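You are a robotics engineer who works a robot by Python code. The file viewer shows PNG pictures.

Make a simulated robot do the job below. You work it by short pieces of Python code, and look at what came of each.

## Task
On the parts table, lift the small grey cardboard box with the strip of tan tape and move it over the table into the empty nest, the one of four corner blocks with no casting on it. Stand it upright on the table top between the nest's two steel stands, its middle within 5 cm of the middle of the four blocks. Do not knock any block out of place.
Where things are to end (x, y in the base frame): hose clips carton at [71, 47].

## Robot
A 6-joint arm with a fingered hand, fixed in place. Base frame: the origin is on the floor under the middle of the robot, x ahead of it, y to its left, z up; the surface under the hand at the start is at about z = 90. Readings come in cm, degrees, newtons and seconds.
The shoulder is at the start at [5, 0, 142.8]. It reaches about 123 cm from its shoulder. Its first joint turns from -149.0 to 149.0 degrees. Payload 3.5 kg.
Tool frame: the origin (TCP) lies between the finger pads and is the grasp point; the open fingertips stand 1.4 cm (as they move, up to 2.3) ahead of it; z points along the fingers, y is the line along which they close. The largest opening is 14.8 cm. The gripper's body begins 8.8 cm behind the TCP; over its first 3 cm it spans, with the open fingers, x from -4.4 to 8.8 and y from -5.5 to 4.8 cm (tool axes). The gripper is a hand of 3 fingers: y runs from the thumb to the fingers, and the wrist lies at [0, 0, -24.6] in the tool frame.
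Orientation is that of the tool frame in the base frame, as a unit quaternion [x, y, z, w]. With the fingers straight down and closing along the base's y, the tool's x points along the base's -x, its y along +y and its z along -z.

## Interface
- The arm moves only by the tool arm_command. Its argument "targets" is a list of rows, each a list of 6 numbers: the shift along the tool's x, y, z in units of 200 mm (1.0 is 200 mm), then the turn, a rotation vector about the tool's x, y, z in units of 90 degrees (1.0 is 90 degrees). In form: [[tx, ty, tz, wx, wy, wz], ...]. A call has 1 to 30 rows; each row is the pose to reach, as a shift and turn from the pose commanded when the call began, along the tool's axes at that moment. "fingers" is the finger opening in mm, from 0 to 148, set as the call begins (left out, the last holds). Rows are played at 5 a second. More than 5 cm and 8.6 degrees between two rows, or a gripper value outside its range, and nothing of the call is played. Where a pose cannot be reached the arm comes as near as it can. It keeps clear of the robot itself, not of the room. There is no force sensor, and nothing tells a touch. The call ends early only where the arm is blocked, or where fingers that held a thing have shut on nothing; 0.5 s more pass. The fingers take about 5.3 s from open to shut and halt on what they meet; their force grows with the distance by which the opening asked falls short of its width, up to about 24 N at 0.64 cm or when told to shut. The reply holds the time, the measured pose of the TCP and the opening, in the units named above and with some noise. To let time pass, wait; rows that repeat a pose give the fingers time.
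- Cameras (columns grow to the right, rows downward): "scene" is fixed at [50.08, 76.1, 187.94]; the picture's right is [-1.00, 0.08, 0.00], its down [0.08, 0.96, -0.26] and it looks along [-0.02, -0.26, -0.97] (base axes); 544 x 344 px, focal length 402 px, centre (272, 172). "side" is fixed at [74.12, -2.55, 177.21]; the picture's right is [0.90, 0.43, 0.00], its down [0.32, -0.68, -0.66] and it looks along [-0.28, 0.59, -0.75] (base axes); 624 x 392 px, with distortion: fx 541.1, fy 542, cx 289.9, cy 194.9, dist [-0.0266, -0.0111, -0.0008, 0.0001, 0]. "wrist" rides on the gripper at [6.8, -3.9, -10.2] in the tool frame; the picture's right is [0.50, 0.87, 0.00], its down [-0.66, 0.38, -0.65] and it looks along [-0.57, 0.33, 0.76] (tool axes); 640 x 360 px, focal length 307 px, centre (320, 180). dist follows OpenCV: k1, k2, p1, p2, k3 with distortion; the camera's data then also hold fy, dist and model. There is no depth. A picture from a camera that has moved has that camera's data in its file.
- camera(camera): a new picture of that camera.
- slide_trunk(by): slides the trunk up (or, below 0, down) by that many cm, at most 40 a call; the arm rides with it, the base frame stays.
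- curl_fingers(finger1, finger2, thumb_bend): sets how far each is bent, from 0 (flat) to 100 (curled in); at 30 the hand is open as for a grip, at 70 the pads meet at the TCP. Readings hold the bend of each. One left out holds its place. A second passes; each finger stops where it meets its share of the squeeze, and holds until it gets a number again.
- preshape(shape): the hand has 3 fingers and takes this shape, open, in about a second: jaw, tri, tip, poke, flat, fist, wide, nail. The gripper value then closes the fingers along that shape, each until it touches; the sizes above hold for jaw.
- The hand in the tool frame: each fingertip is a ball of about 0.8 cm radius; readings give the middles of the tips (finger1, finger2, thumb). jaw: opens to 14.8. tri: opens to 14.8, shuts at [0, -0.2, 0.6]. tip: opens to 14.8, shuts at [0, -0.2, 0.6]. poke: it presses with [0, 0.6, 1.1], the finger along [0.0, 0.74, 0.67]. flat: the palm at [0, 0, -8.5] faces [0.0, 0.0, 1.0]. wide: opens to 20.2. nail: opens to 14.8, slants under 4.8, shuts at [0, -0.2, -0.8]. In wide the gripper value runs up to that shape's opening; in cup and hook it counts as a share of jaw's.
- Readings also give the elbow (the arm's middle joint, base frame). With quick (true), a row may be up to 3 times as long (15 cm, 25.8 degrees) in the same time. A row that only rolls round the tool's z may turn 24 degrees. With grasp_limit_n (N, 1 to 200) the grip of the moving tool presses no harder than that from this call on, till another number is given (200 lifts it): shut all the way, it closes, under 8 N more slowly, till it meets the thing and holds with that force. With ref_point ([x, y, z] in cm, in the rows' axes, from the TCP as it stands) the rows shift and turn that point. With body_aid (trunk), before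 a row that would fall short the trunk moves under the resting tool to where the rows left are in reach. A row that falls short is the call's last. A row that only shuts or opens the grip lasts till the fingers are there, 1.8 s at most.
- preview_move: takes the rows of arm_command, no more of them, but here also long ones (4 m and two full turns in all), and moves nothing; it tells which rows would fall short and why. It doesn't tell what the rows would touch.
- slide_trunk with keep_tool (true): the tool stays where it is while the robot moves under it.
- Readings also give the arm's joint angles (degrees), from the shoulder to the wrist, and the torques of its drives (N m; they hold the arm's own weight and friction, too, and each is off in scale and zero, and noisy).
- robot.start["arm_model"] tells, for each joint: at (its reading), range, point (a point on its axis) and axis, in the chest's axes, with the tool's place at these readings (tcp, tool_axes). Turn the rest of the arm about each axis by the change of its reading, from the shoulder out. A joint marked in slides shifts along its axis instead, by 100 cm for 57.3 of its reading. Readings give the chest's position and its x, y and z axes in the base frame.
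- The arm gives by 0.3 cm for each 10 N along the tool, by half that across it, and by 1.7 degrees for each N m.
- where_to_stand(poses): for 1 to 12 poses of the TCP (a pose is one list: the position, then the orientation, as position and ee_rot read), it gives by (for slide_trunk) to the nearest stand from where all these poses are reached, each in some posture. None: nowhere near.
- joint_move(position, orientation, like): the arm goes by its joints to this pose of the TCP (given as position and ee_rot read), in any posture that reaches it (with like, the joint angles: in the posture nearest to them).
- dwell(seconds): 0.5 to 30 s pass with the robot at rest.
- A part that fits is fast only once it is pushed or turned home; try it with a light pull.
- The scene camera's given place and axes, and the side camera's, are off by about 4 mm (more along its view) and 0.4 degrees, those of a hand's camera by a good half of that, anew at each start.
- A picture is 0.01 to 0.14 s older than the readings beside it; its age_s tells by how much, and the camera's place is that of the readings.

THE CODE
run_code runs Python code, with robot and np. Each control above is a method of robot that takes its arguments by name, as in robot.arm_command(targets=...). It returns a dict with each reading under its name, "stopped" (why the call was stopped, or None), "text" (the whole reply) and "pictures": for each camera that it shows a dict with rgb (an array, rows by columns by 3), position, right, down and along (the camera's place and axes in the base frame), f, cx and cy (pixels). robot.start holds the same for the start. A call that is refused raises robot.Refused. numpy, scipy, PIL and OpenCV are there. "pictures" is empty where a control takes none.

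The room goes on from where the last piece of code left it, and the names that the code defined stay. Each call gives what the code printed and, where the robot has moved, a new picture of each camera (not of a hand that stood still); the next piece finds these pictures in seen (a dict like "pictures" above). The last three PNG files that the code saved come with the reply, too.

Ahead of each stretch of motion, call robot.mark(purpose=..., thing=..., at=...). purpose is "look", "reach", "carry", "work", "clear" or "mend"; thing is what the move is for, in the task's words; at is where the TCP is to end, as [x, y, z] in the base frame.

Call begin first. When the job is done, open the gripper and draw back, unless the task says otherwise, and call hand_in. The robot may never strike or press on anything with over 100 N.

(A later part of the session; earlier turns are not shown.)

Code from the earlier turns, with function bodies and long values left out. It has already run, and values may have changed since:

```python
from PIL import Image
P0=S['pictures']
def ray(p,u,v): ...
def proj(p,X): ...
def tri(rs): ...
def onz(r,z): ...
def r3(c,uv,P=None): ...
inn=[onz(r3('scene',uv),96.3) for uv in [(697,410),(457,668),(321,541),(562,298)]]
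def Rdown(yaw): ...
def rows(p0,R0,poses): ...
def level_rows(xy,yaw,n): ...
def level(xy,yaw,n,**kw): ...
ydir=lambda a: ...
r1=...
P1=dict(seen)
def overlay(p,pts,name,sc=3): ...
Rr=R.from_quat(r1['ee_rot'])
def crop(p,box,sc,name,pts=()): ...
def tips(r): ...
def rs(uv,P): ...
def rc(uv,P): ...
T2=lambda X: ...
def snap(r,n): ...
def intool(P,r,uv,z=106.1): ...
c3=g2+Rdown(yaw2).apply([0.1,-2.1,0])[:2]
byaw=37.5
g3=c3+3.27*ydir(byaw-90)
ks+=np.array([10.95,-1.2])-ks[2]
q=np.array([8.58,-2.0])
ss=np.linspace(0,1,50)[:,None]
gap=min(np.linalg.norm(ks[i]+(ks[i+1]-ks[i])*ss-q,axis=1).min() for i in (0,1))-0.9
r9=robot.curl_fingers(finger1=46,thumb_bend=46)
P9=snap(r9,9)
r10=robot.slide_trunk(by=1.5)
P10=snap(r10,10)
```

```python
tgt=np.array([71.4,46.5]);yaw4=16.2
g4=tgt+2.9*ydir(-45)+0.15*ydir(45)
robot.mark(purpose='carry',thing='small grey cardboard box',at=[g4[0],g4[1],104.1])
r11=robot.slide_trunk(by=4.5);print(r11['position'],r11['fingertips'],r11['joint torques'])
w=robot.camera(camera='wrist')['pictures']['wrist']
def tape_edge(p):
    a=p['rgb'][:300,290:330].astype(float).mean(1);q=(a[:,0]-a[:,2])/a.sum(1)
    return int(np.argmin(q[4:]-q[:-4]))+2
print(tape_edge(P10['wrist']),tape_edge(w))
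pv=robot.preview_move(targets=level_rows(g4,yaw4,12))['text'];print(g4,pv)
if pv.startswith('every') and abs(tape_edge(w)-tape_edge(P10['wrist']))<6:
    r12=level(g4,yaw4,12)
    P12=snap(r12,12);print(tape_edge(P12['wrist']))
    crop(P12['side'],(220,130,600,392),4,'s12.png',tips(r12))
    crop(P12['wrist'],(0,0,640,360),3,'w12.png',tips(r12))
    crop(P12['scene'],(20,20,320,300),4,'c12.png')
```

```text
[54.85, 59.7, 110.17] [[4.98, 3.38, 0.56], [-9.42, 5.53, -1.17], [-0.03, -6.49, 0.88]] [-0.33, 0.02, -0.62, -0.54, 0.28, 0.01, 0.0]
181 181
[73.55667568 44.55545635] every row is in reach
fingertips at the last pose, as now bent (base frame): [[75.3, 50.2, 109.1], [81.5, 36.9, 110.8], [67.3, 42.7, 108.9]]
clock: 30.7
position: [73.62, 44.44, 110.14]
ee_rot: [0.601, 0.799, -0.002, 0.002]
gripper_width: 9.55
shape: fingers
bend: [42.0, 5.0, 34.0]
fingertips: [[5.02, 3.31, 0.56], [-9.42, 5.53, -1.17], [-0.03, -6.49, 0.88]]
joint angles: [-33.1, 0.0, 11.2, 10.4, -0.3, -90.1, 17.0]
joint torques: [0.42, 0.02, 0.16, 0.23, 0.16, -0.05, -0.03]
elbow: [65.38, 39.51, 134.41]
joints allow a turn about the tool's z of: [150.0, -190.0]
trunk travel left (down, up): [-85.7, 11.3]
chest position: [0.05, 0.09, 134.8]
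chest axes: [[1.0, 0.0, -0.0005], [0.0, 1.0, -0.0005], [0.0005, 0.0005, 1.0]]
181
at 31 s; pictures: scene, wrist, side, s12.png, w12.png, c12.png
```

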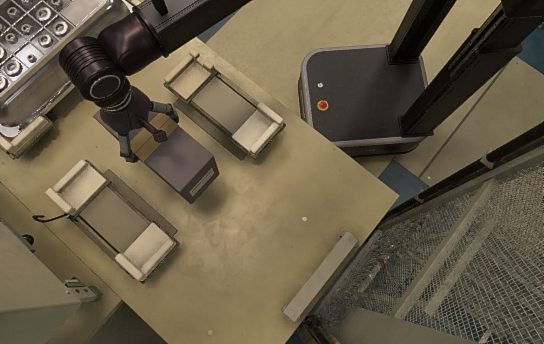

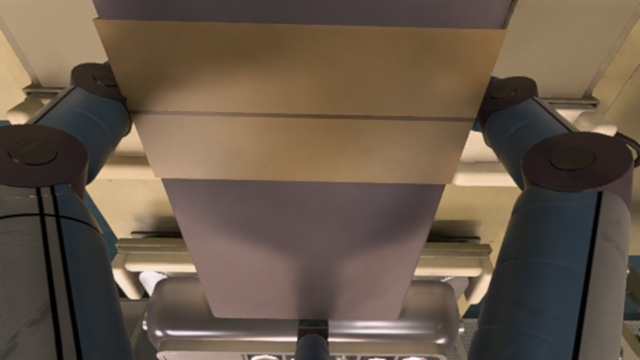

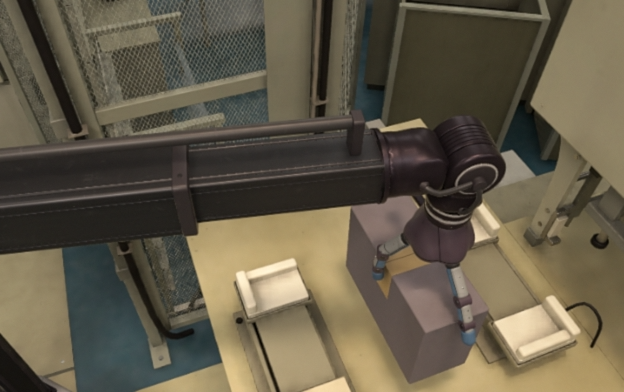

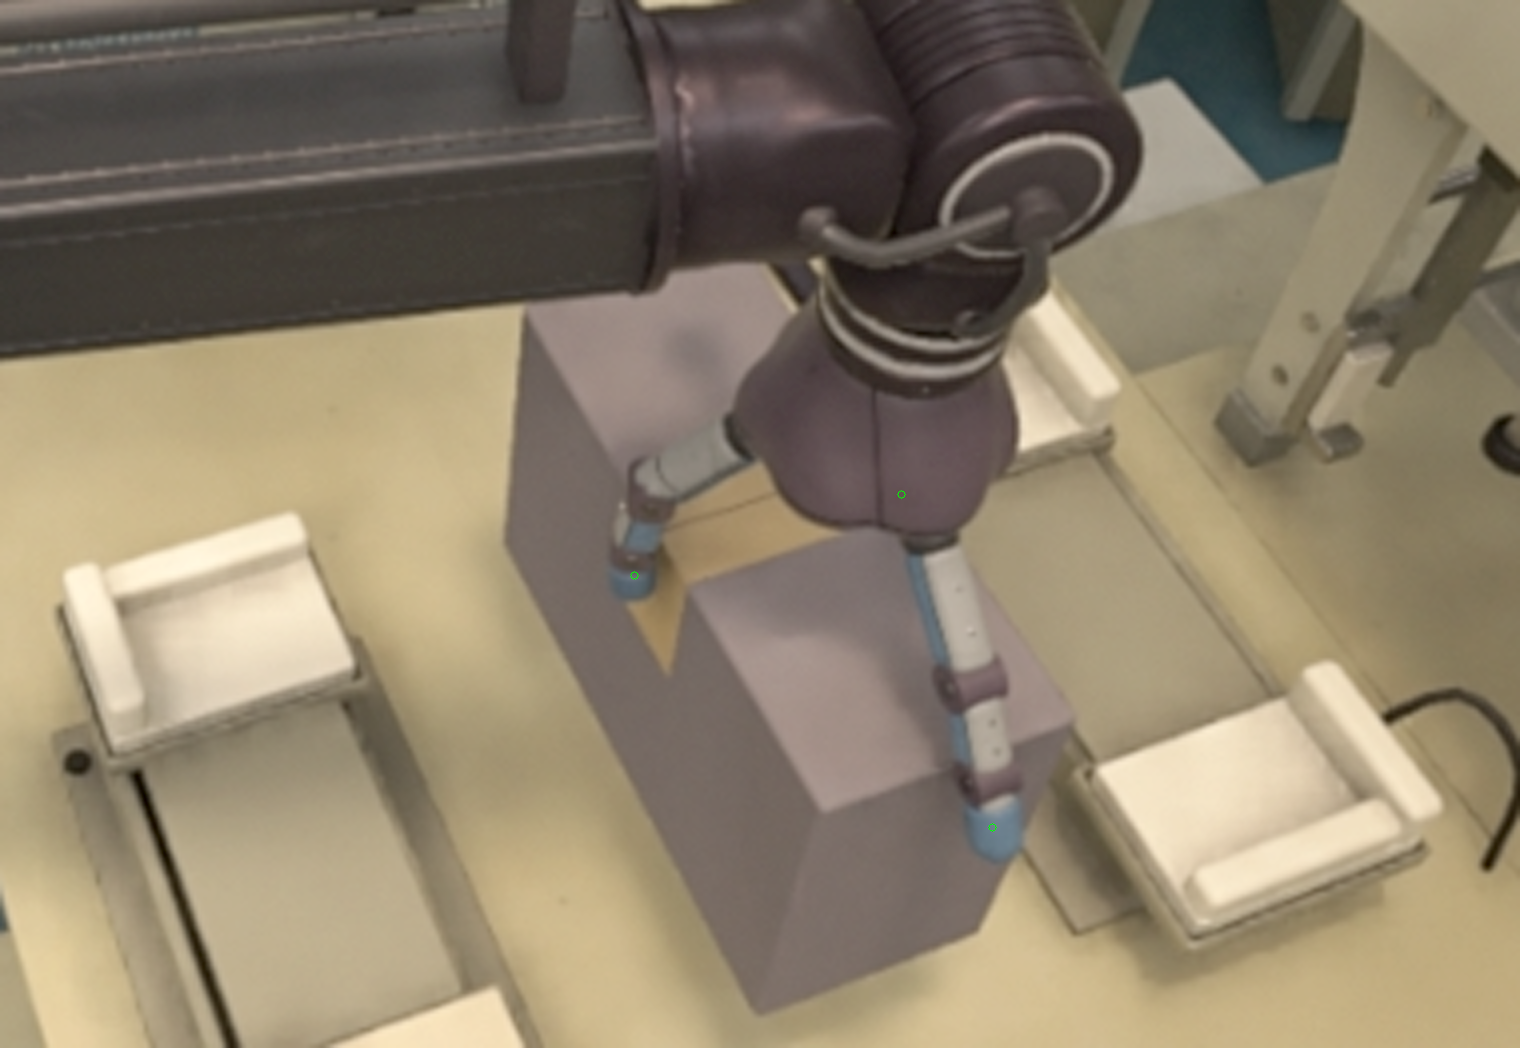

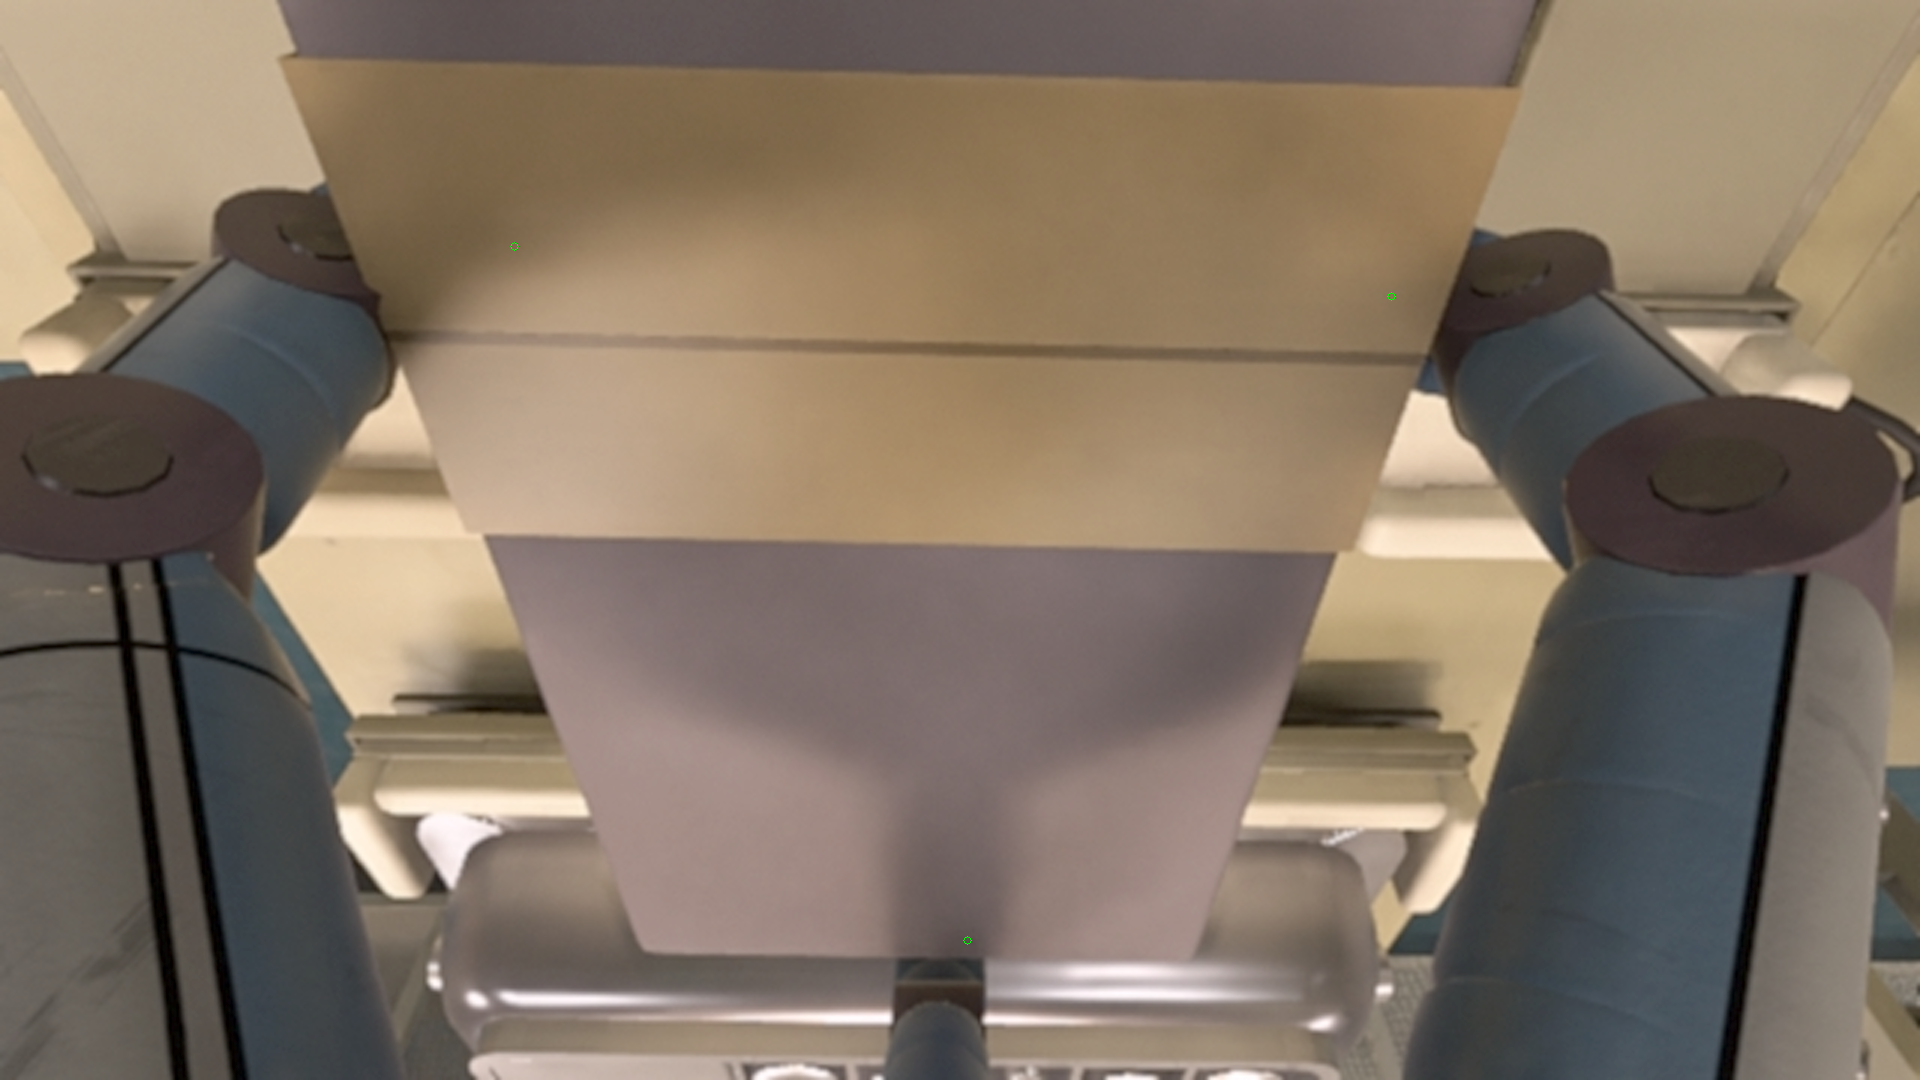

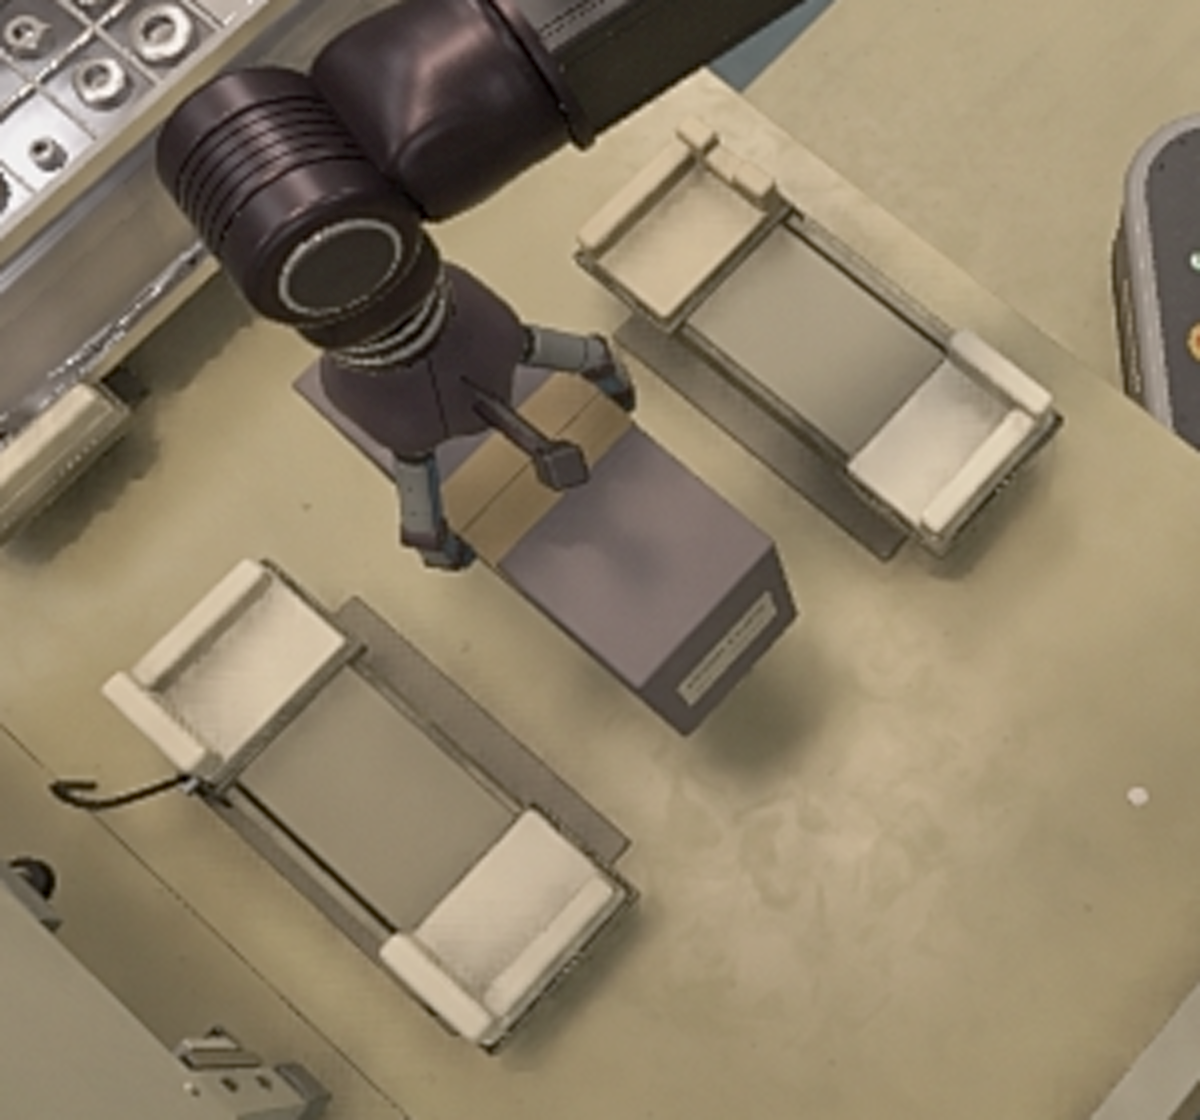

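```python
robot.mark(purpose='carry',thing='small grey cardboard box',at=[g4[0],g4[1],104.1])
r13=robot.slide_trunk(by=-6.05);print(r13['text'])
P13=snap(r13,13)
crop(P13['side'],(220,130,600,392),4,'s13.png',tips(r13))
crop(P13['wrist'],(0,0,640,360),3,'w13.png',tips(r13))
```

```text
clock: 32.0
position: [73.49, 44.48, 104.16]
ee_rot: [0.601, 0.799, -0.002, -0.001]
gripper_width: 9.58
shape: fingers
bend: [42.0, 5.0, 34.0]
fingertips: [[5.02, 3.31, 0.56], [-9.42, 5.53, -1.17], [-0.03, -6.49, 0.88]]
joint angles: [-33.0, 0.0, 11.2, 10.4, 0.0, -90.2, 16.9]
joint torques: [0.34, 0.0, -0.04, -0.26, 0.32, -0.22, 0.0]
elbow: [65.33, 38.83, 128.18]
trunk travel left (down, up): [-79.7, 17.3]
chest position: [0.06, 0.02, 128.9]
chest axes: [[1.0, -0.0001, -0.0003], [0.0001, 1.0, -0.0003], [0.0003, 0.0003, 1.0]]
at 32 s; pictures: scene, wrist, side, s13.png, w13.png
```

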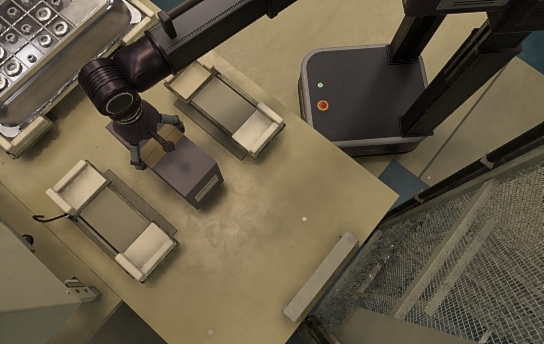

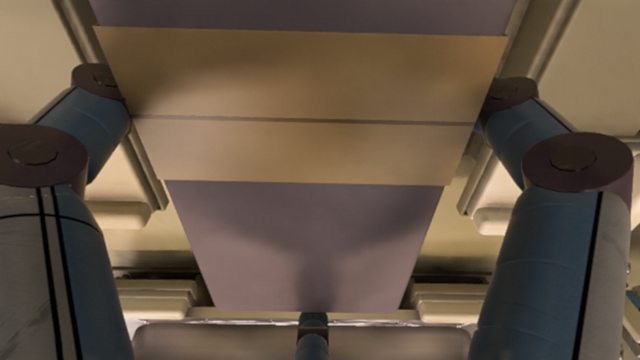

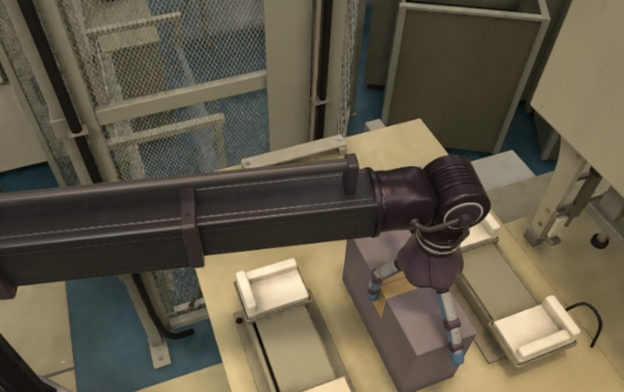

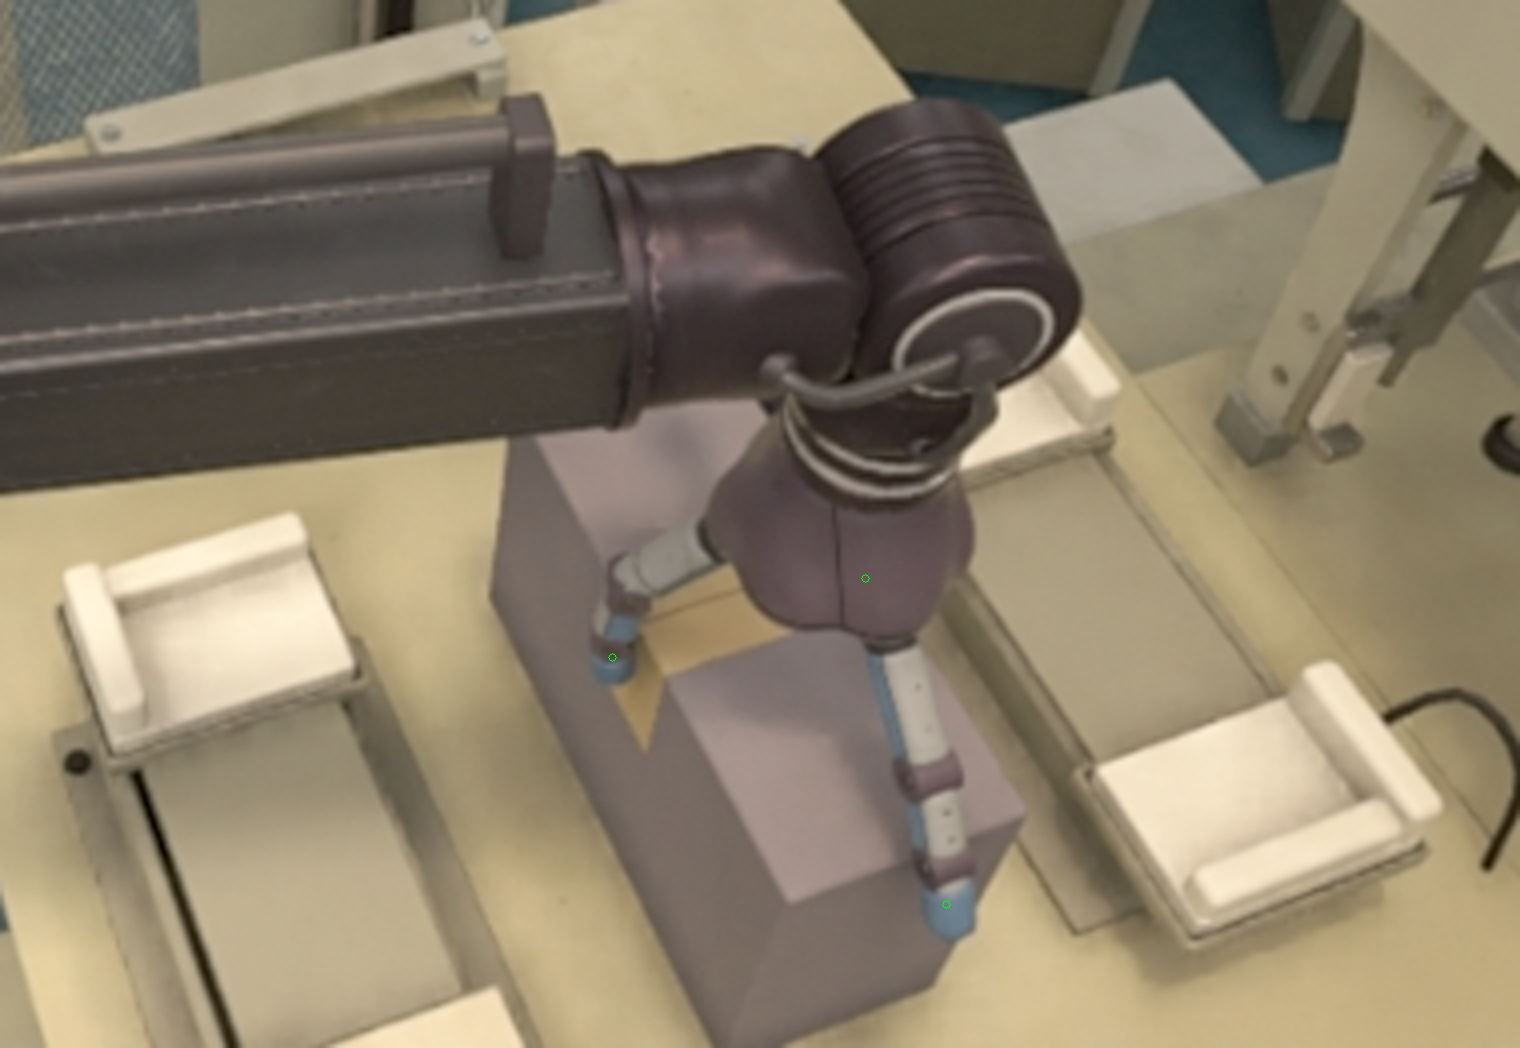

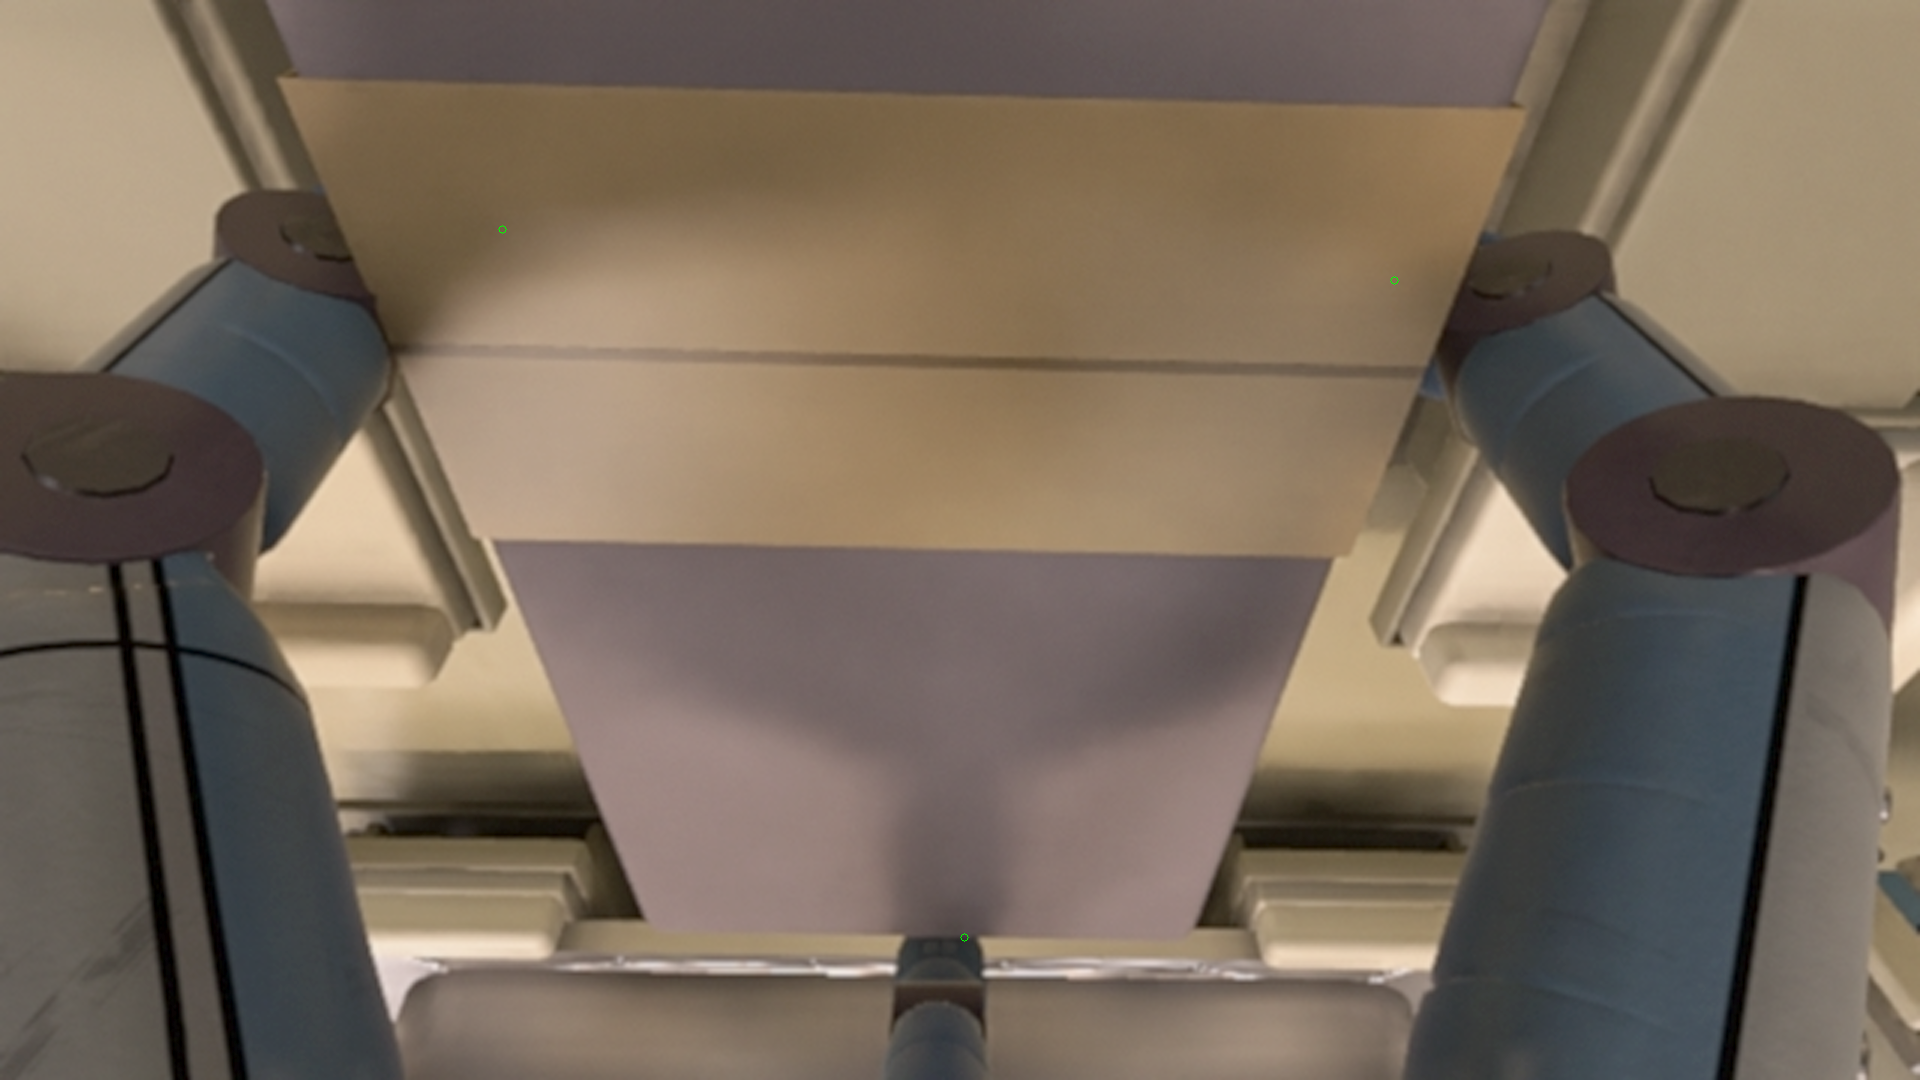

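```python
robot.mark(purpose='clear',thing='small grey cardboard box',at=[g4[0],g4[1],119.1])
r14=robot.preshape(shape='wide');print(r14['fingertips'],r14['joint torques'])
if min(np.hypot(t[0],t[1]) for t in r14['fingertips'])>8.5:
    r15=robot.slide_trunk(by=15);print(r15['text'])
    P15=snap(r15,15)
    crop(P15['side'],(220,130,600,392),4,'s15.png')
    crop(P15['scene'],(20,20,320,300),4,'c15.png')
    a=np.abs(P15['scene']['rgb'].astype(int)-P0['scene']['rgb'].astype(int)).clip(0,85)*3
    Image.fromarray(a.astype(np.uint8)).resize((1088,688)).save('diff.png')
```

```text
[[5.68, 3.76, 0.56], [-9.42, 5.53, -1.17], [-0.01, -7.36, 0.73]] [0.15, 0.0, -0.23, -0.2, -0.01, 0.02, -0.05]
at 33 s; pictures: scene, wrist, side
```

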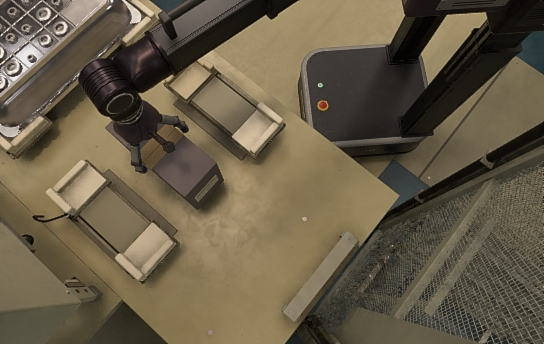

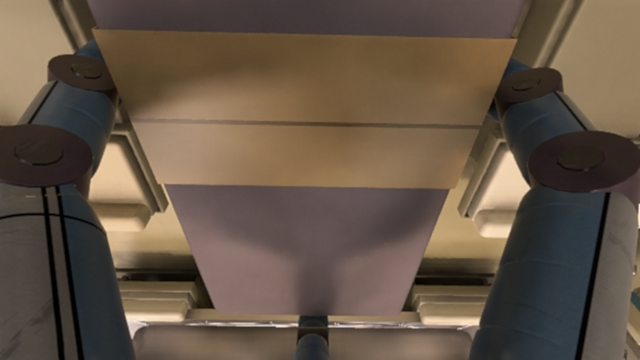

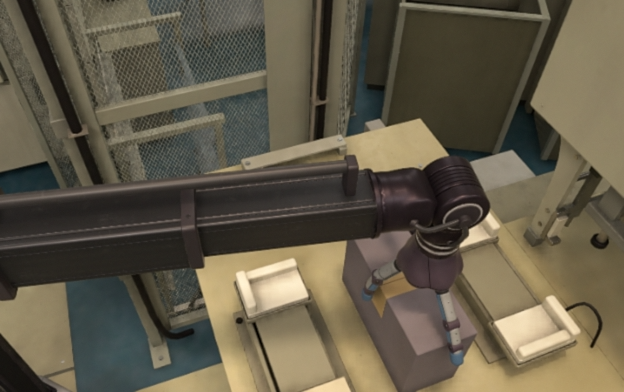

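```python
r15=robot.slide_trunk(by=15);print(r15['text'])
P15=snap(r15,15)
crop(P15['side'],(220,130,600,392),4,'s15.png')
crop(P15['scene'],(20,20,320,300),4,'c15.png')
a=np.abs(P15['scene']['rgb'].astype(int)-P0['scene']['rgb'].astype(int)).clip(0,85)*3
Image.fromarray(a.astype(np.uint8)).resize((1088,688)).save('diff.png')
```

```text
clock: 35.6
position: [73.47, 44.47, 118.93]
ee_rot: [0.601, 0.799, -0.002, -0.001]
gripper_width: 20.1
shape: wide
bend: [6.0, 5.0, 0.0]
fingertips: [[9.41, 5.35, -1.02], [-9.42, 5.53, -1.17], [-0.04, -10.92, -1.36]]
joint angles: [-33.0, 0.0, 11.2, 10.4, 0.0, -90.2, 16.9]
joint torques: [-0.16, 0.02, -0.22, 0.04, 0.0, -0.01, -0.01]
elbow: [65.4, 39.17, 143.13]
trunk travel left (down, up): [-94.7, 2.3]
chest position: [-0.04, 0.09, 143.79]
chest axes: [[1.0, 0.0, 0.0], [0.0, 1.0, -0.0001], [0.0, 0.0001, 1.0]]
at 36 s; pictures: scene, wrist, side, s15.png, c15.png, diff.png
```

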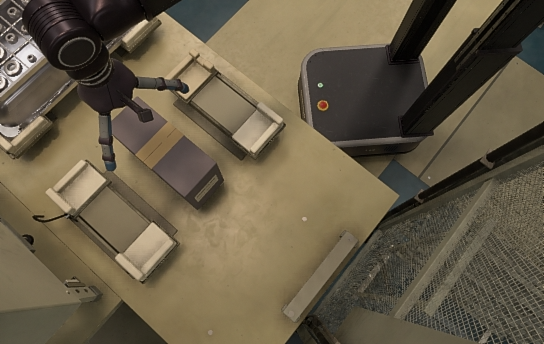

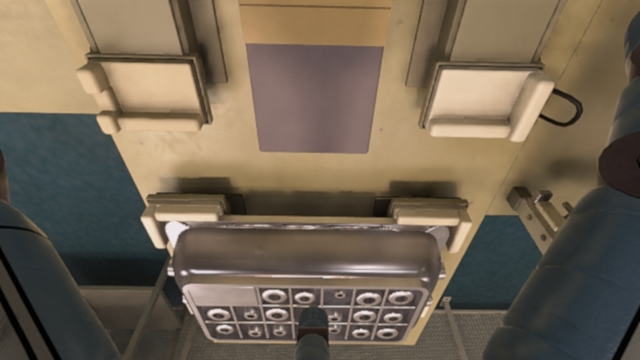

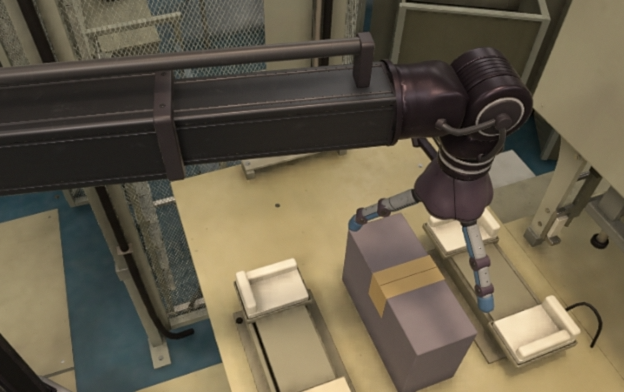

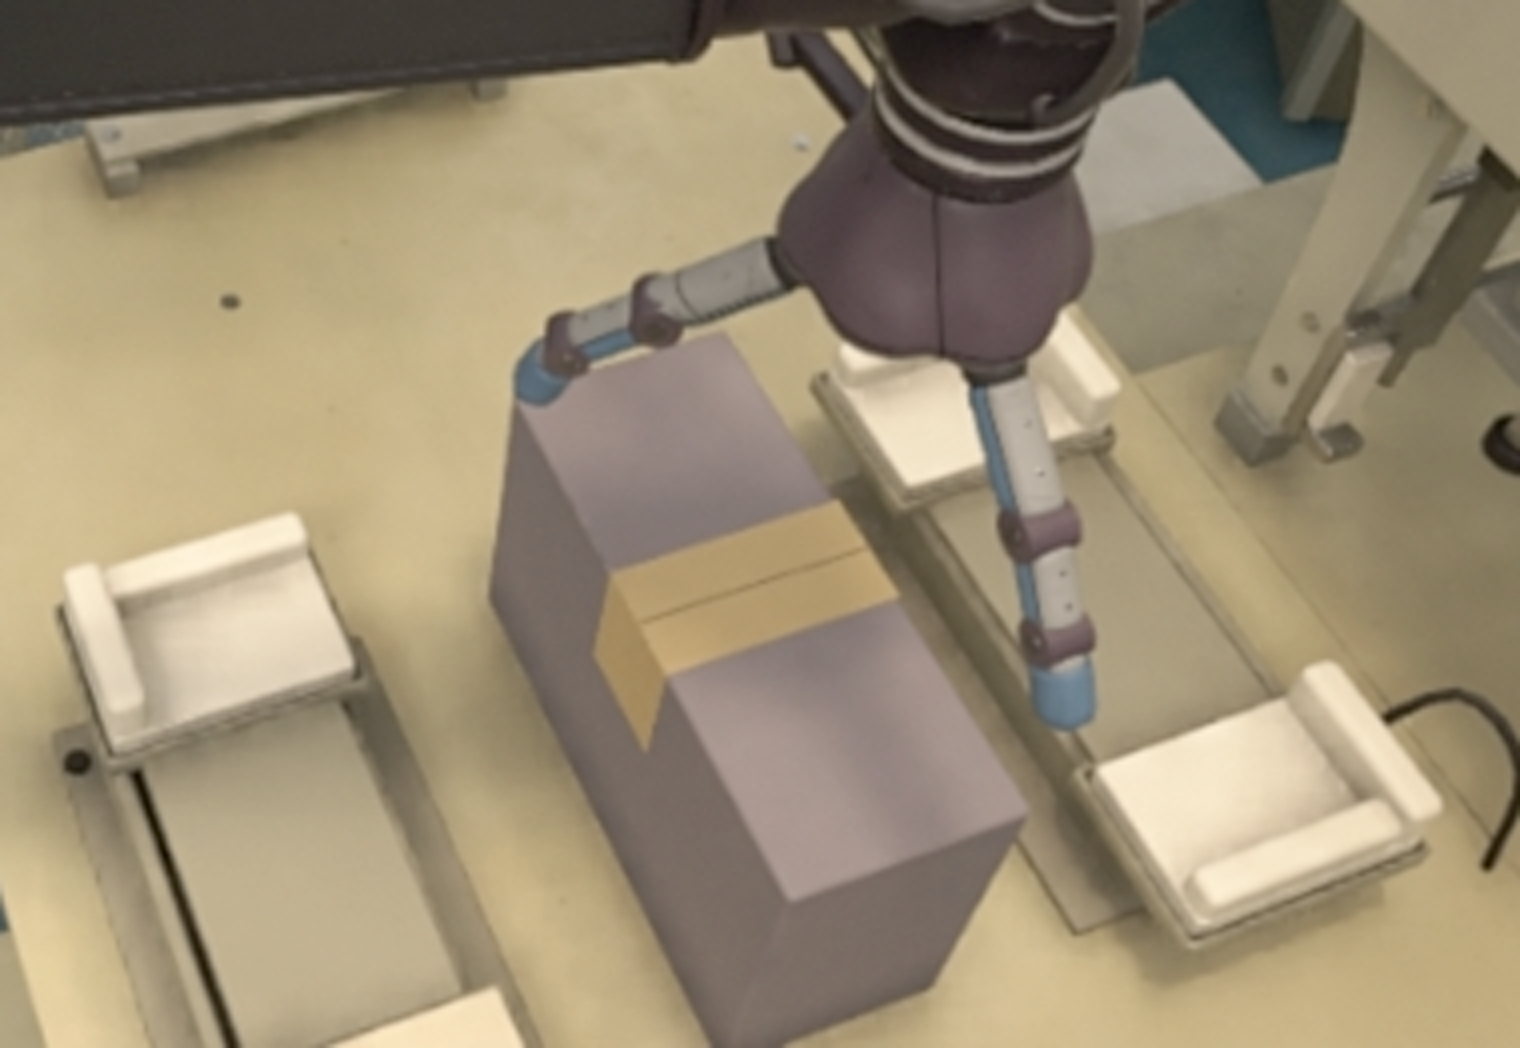

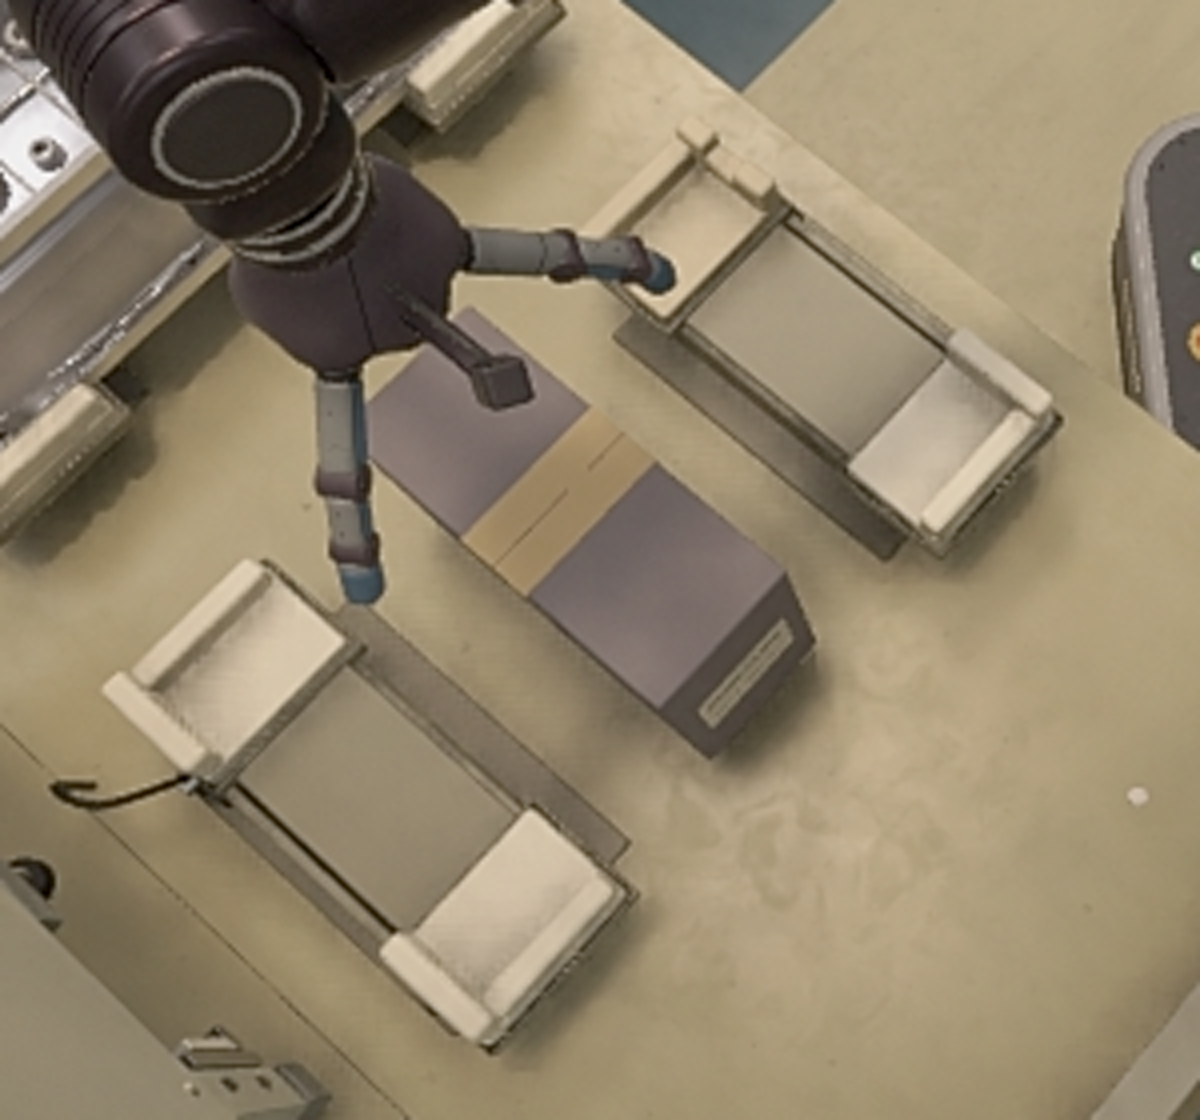

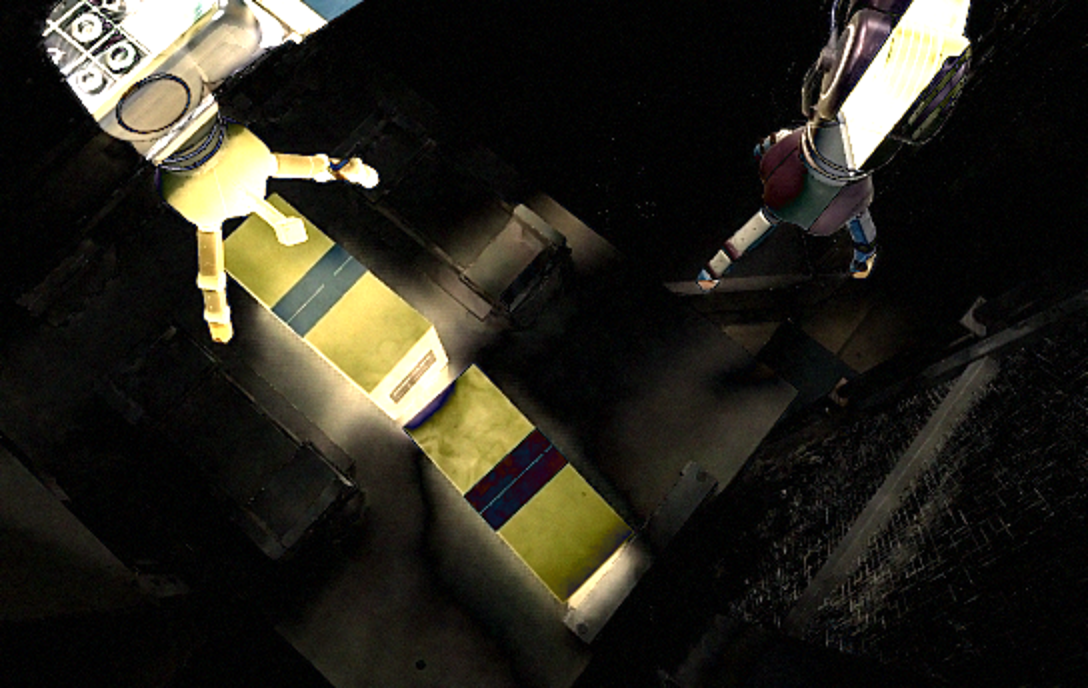

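```python
F=[tri([ray(P15['side'],220+a[0]/4,130+a[1]/4),ray(P15['scene'],20+b[0]/4,20+b[1]/4)]) for a,b in [((791,902),(470,306)),((724,332),(660,707))]]
print(F);m=(F[0][0]+F[1][0])/2
print(m,np.linalg.norm(m[:2]-[71,47]),np.linalg.norm(m[:2]-np.mean(inn,0)[:2]))
```

```text
[(array([ 76.48091628,  34.28503161, 106.26025029]), [0.09, 0.09]), (array([ 66.59096774,  57.83582319, 106.18884629]), [0.08, 0.08])]
[ 71.53594201  46.0604274  106.22454829] 1.0816794865985622 0.32782457270251725
at 36 s; pictures: none, as the robot has not moved
```

Request:
hand_in()

```text
Handed in.
```

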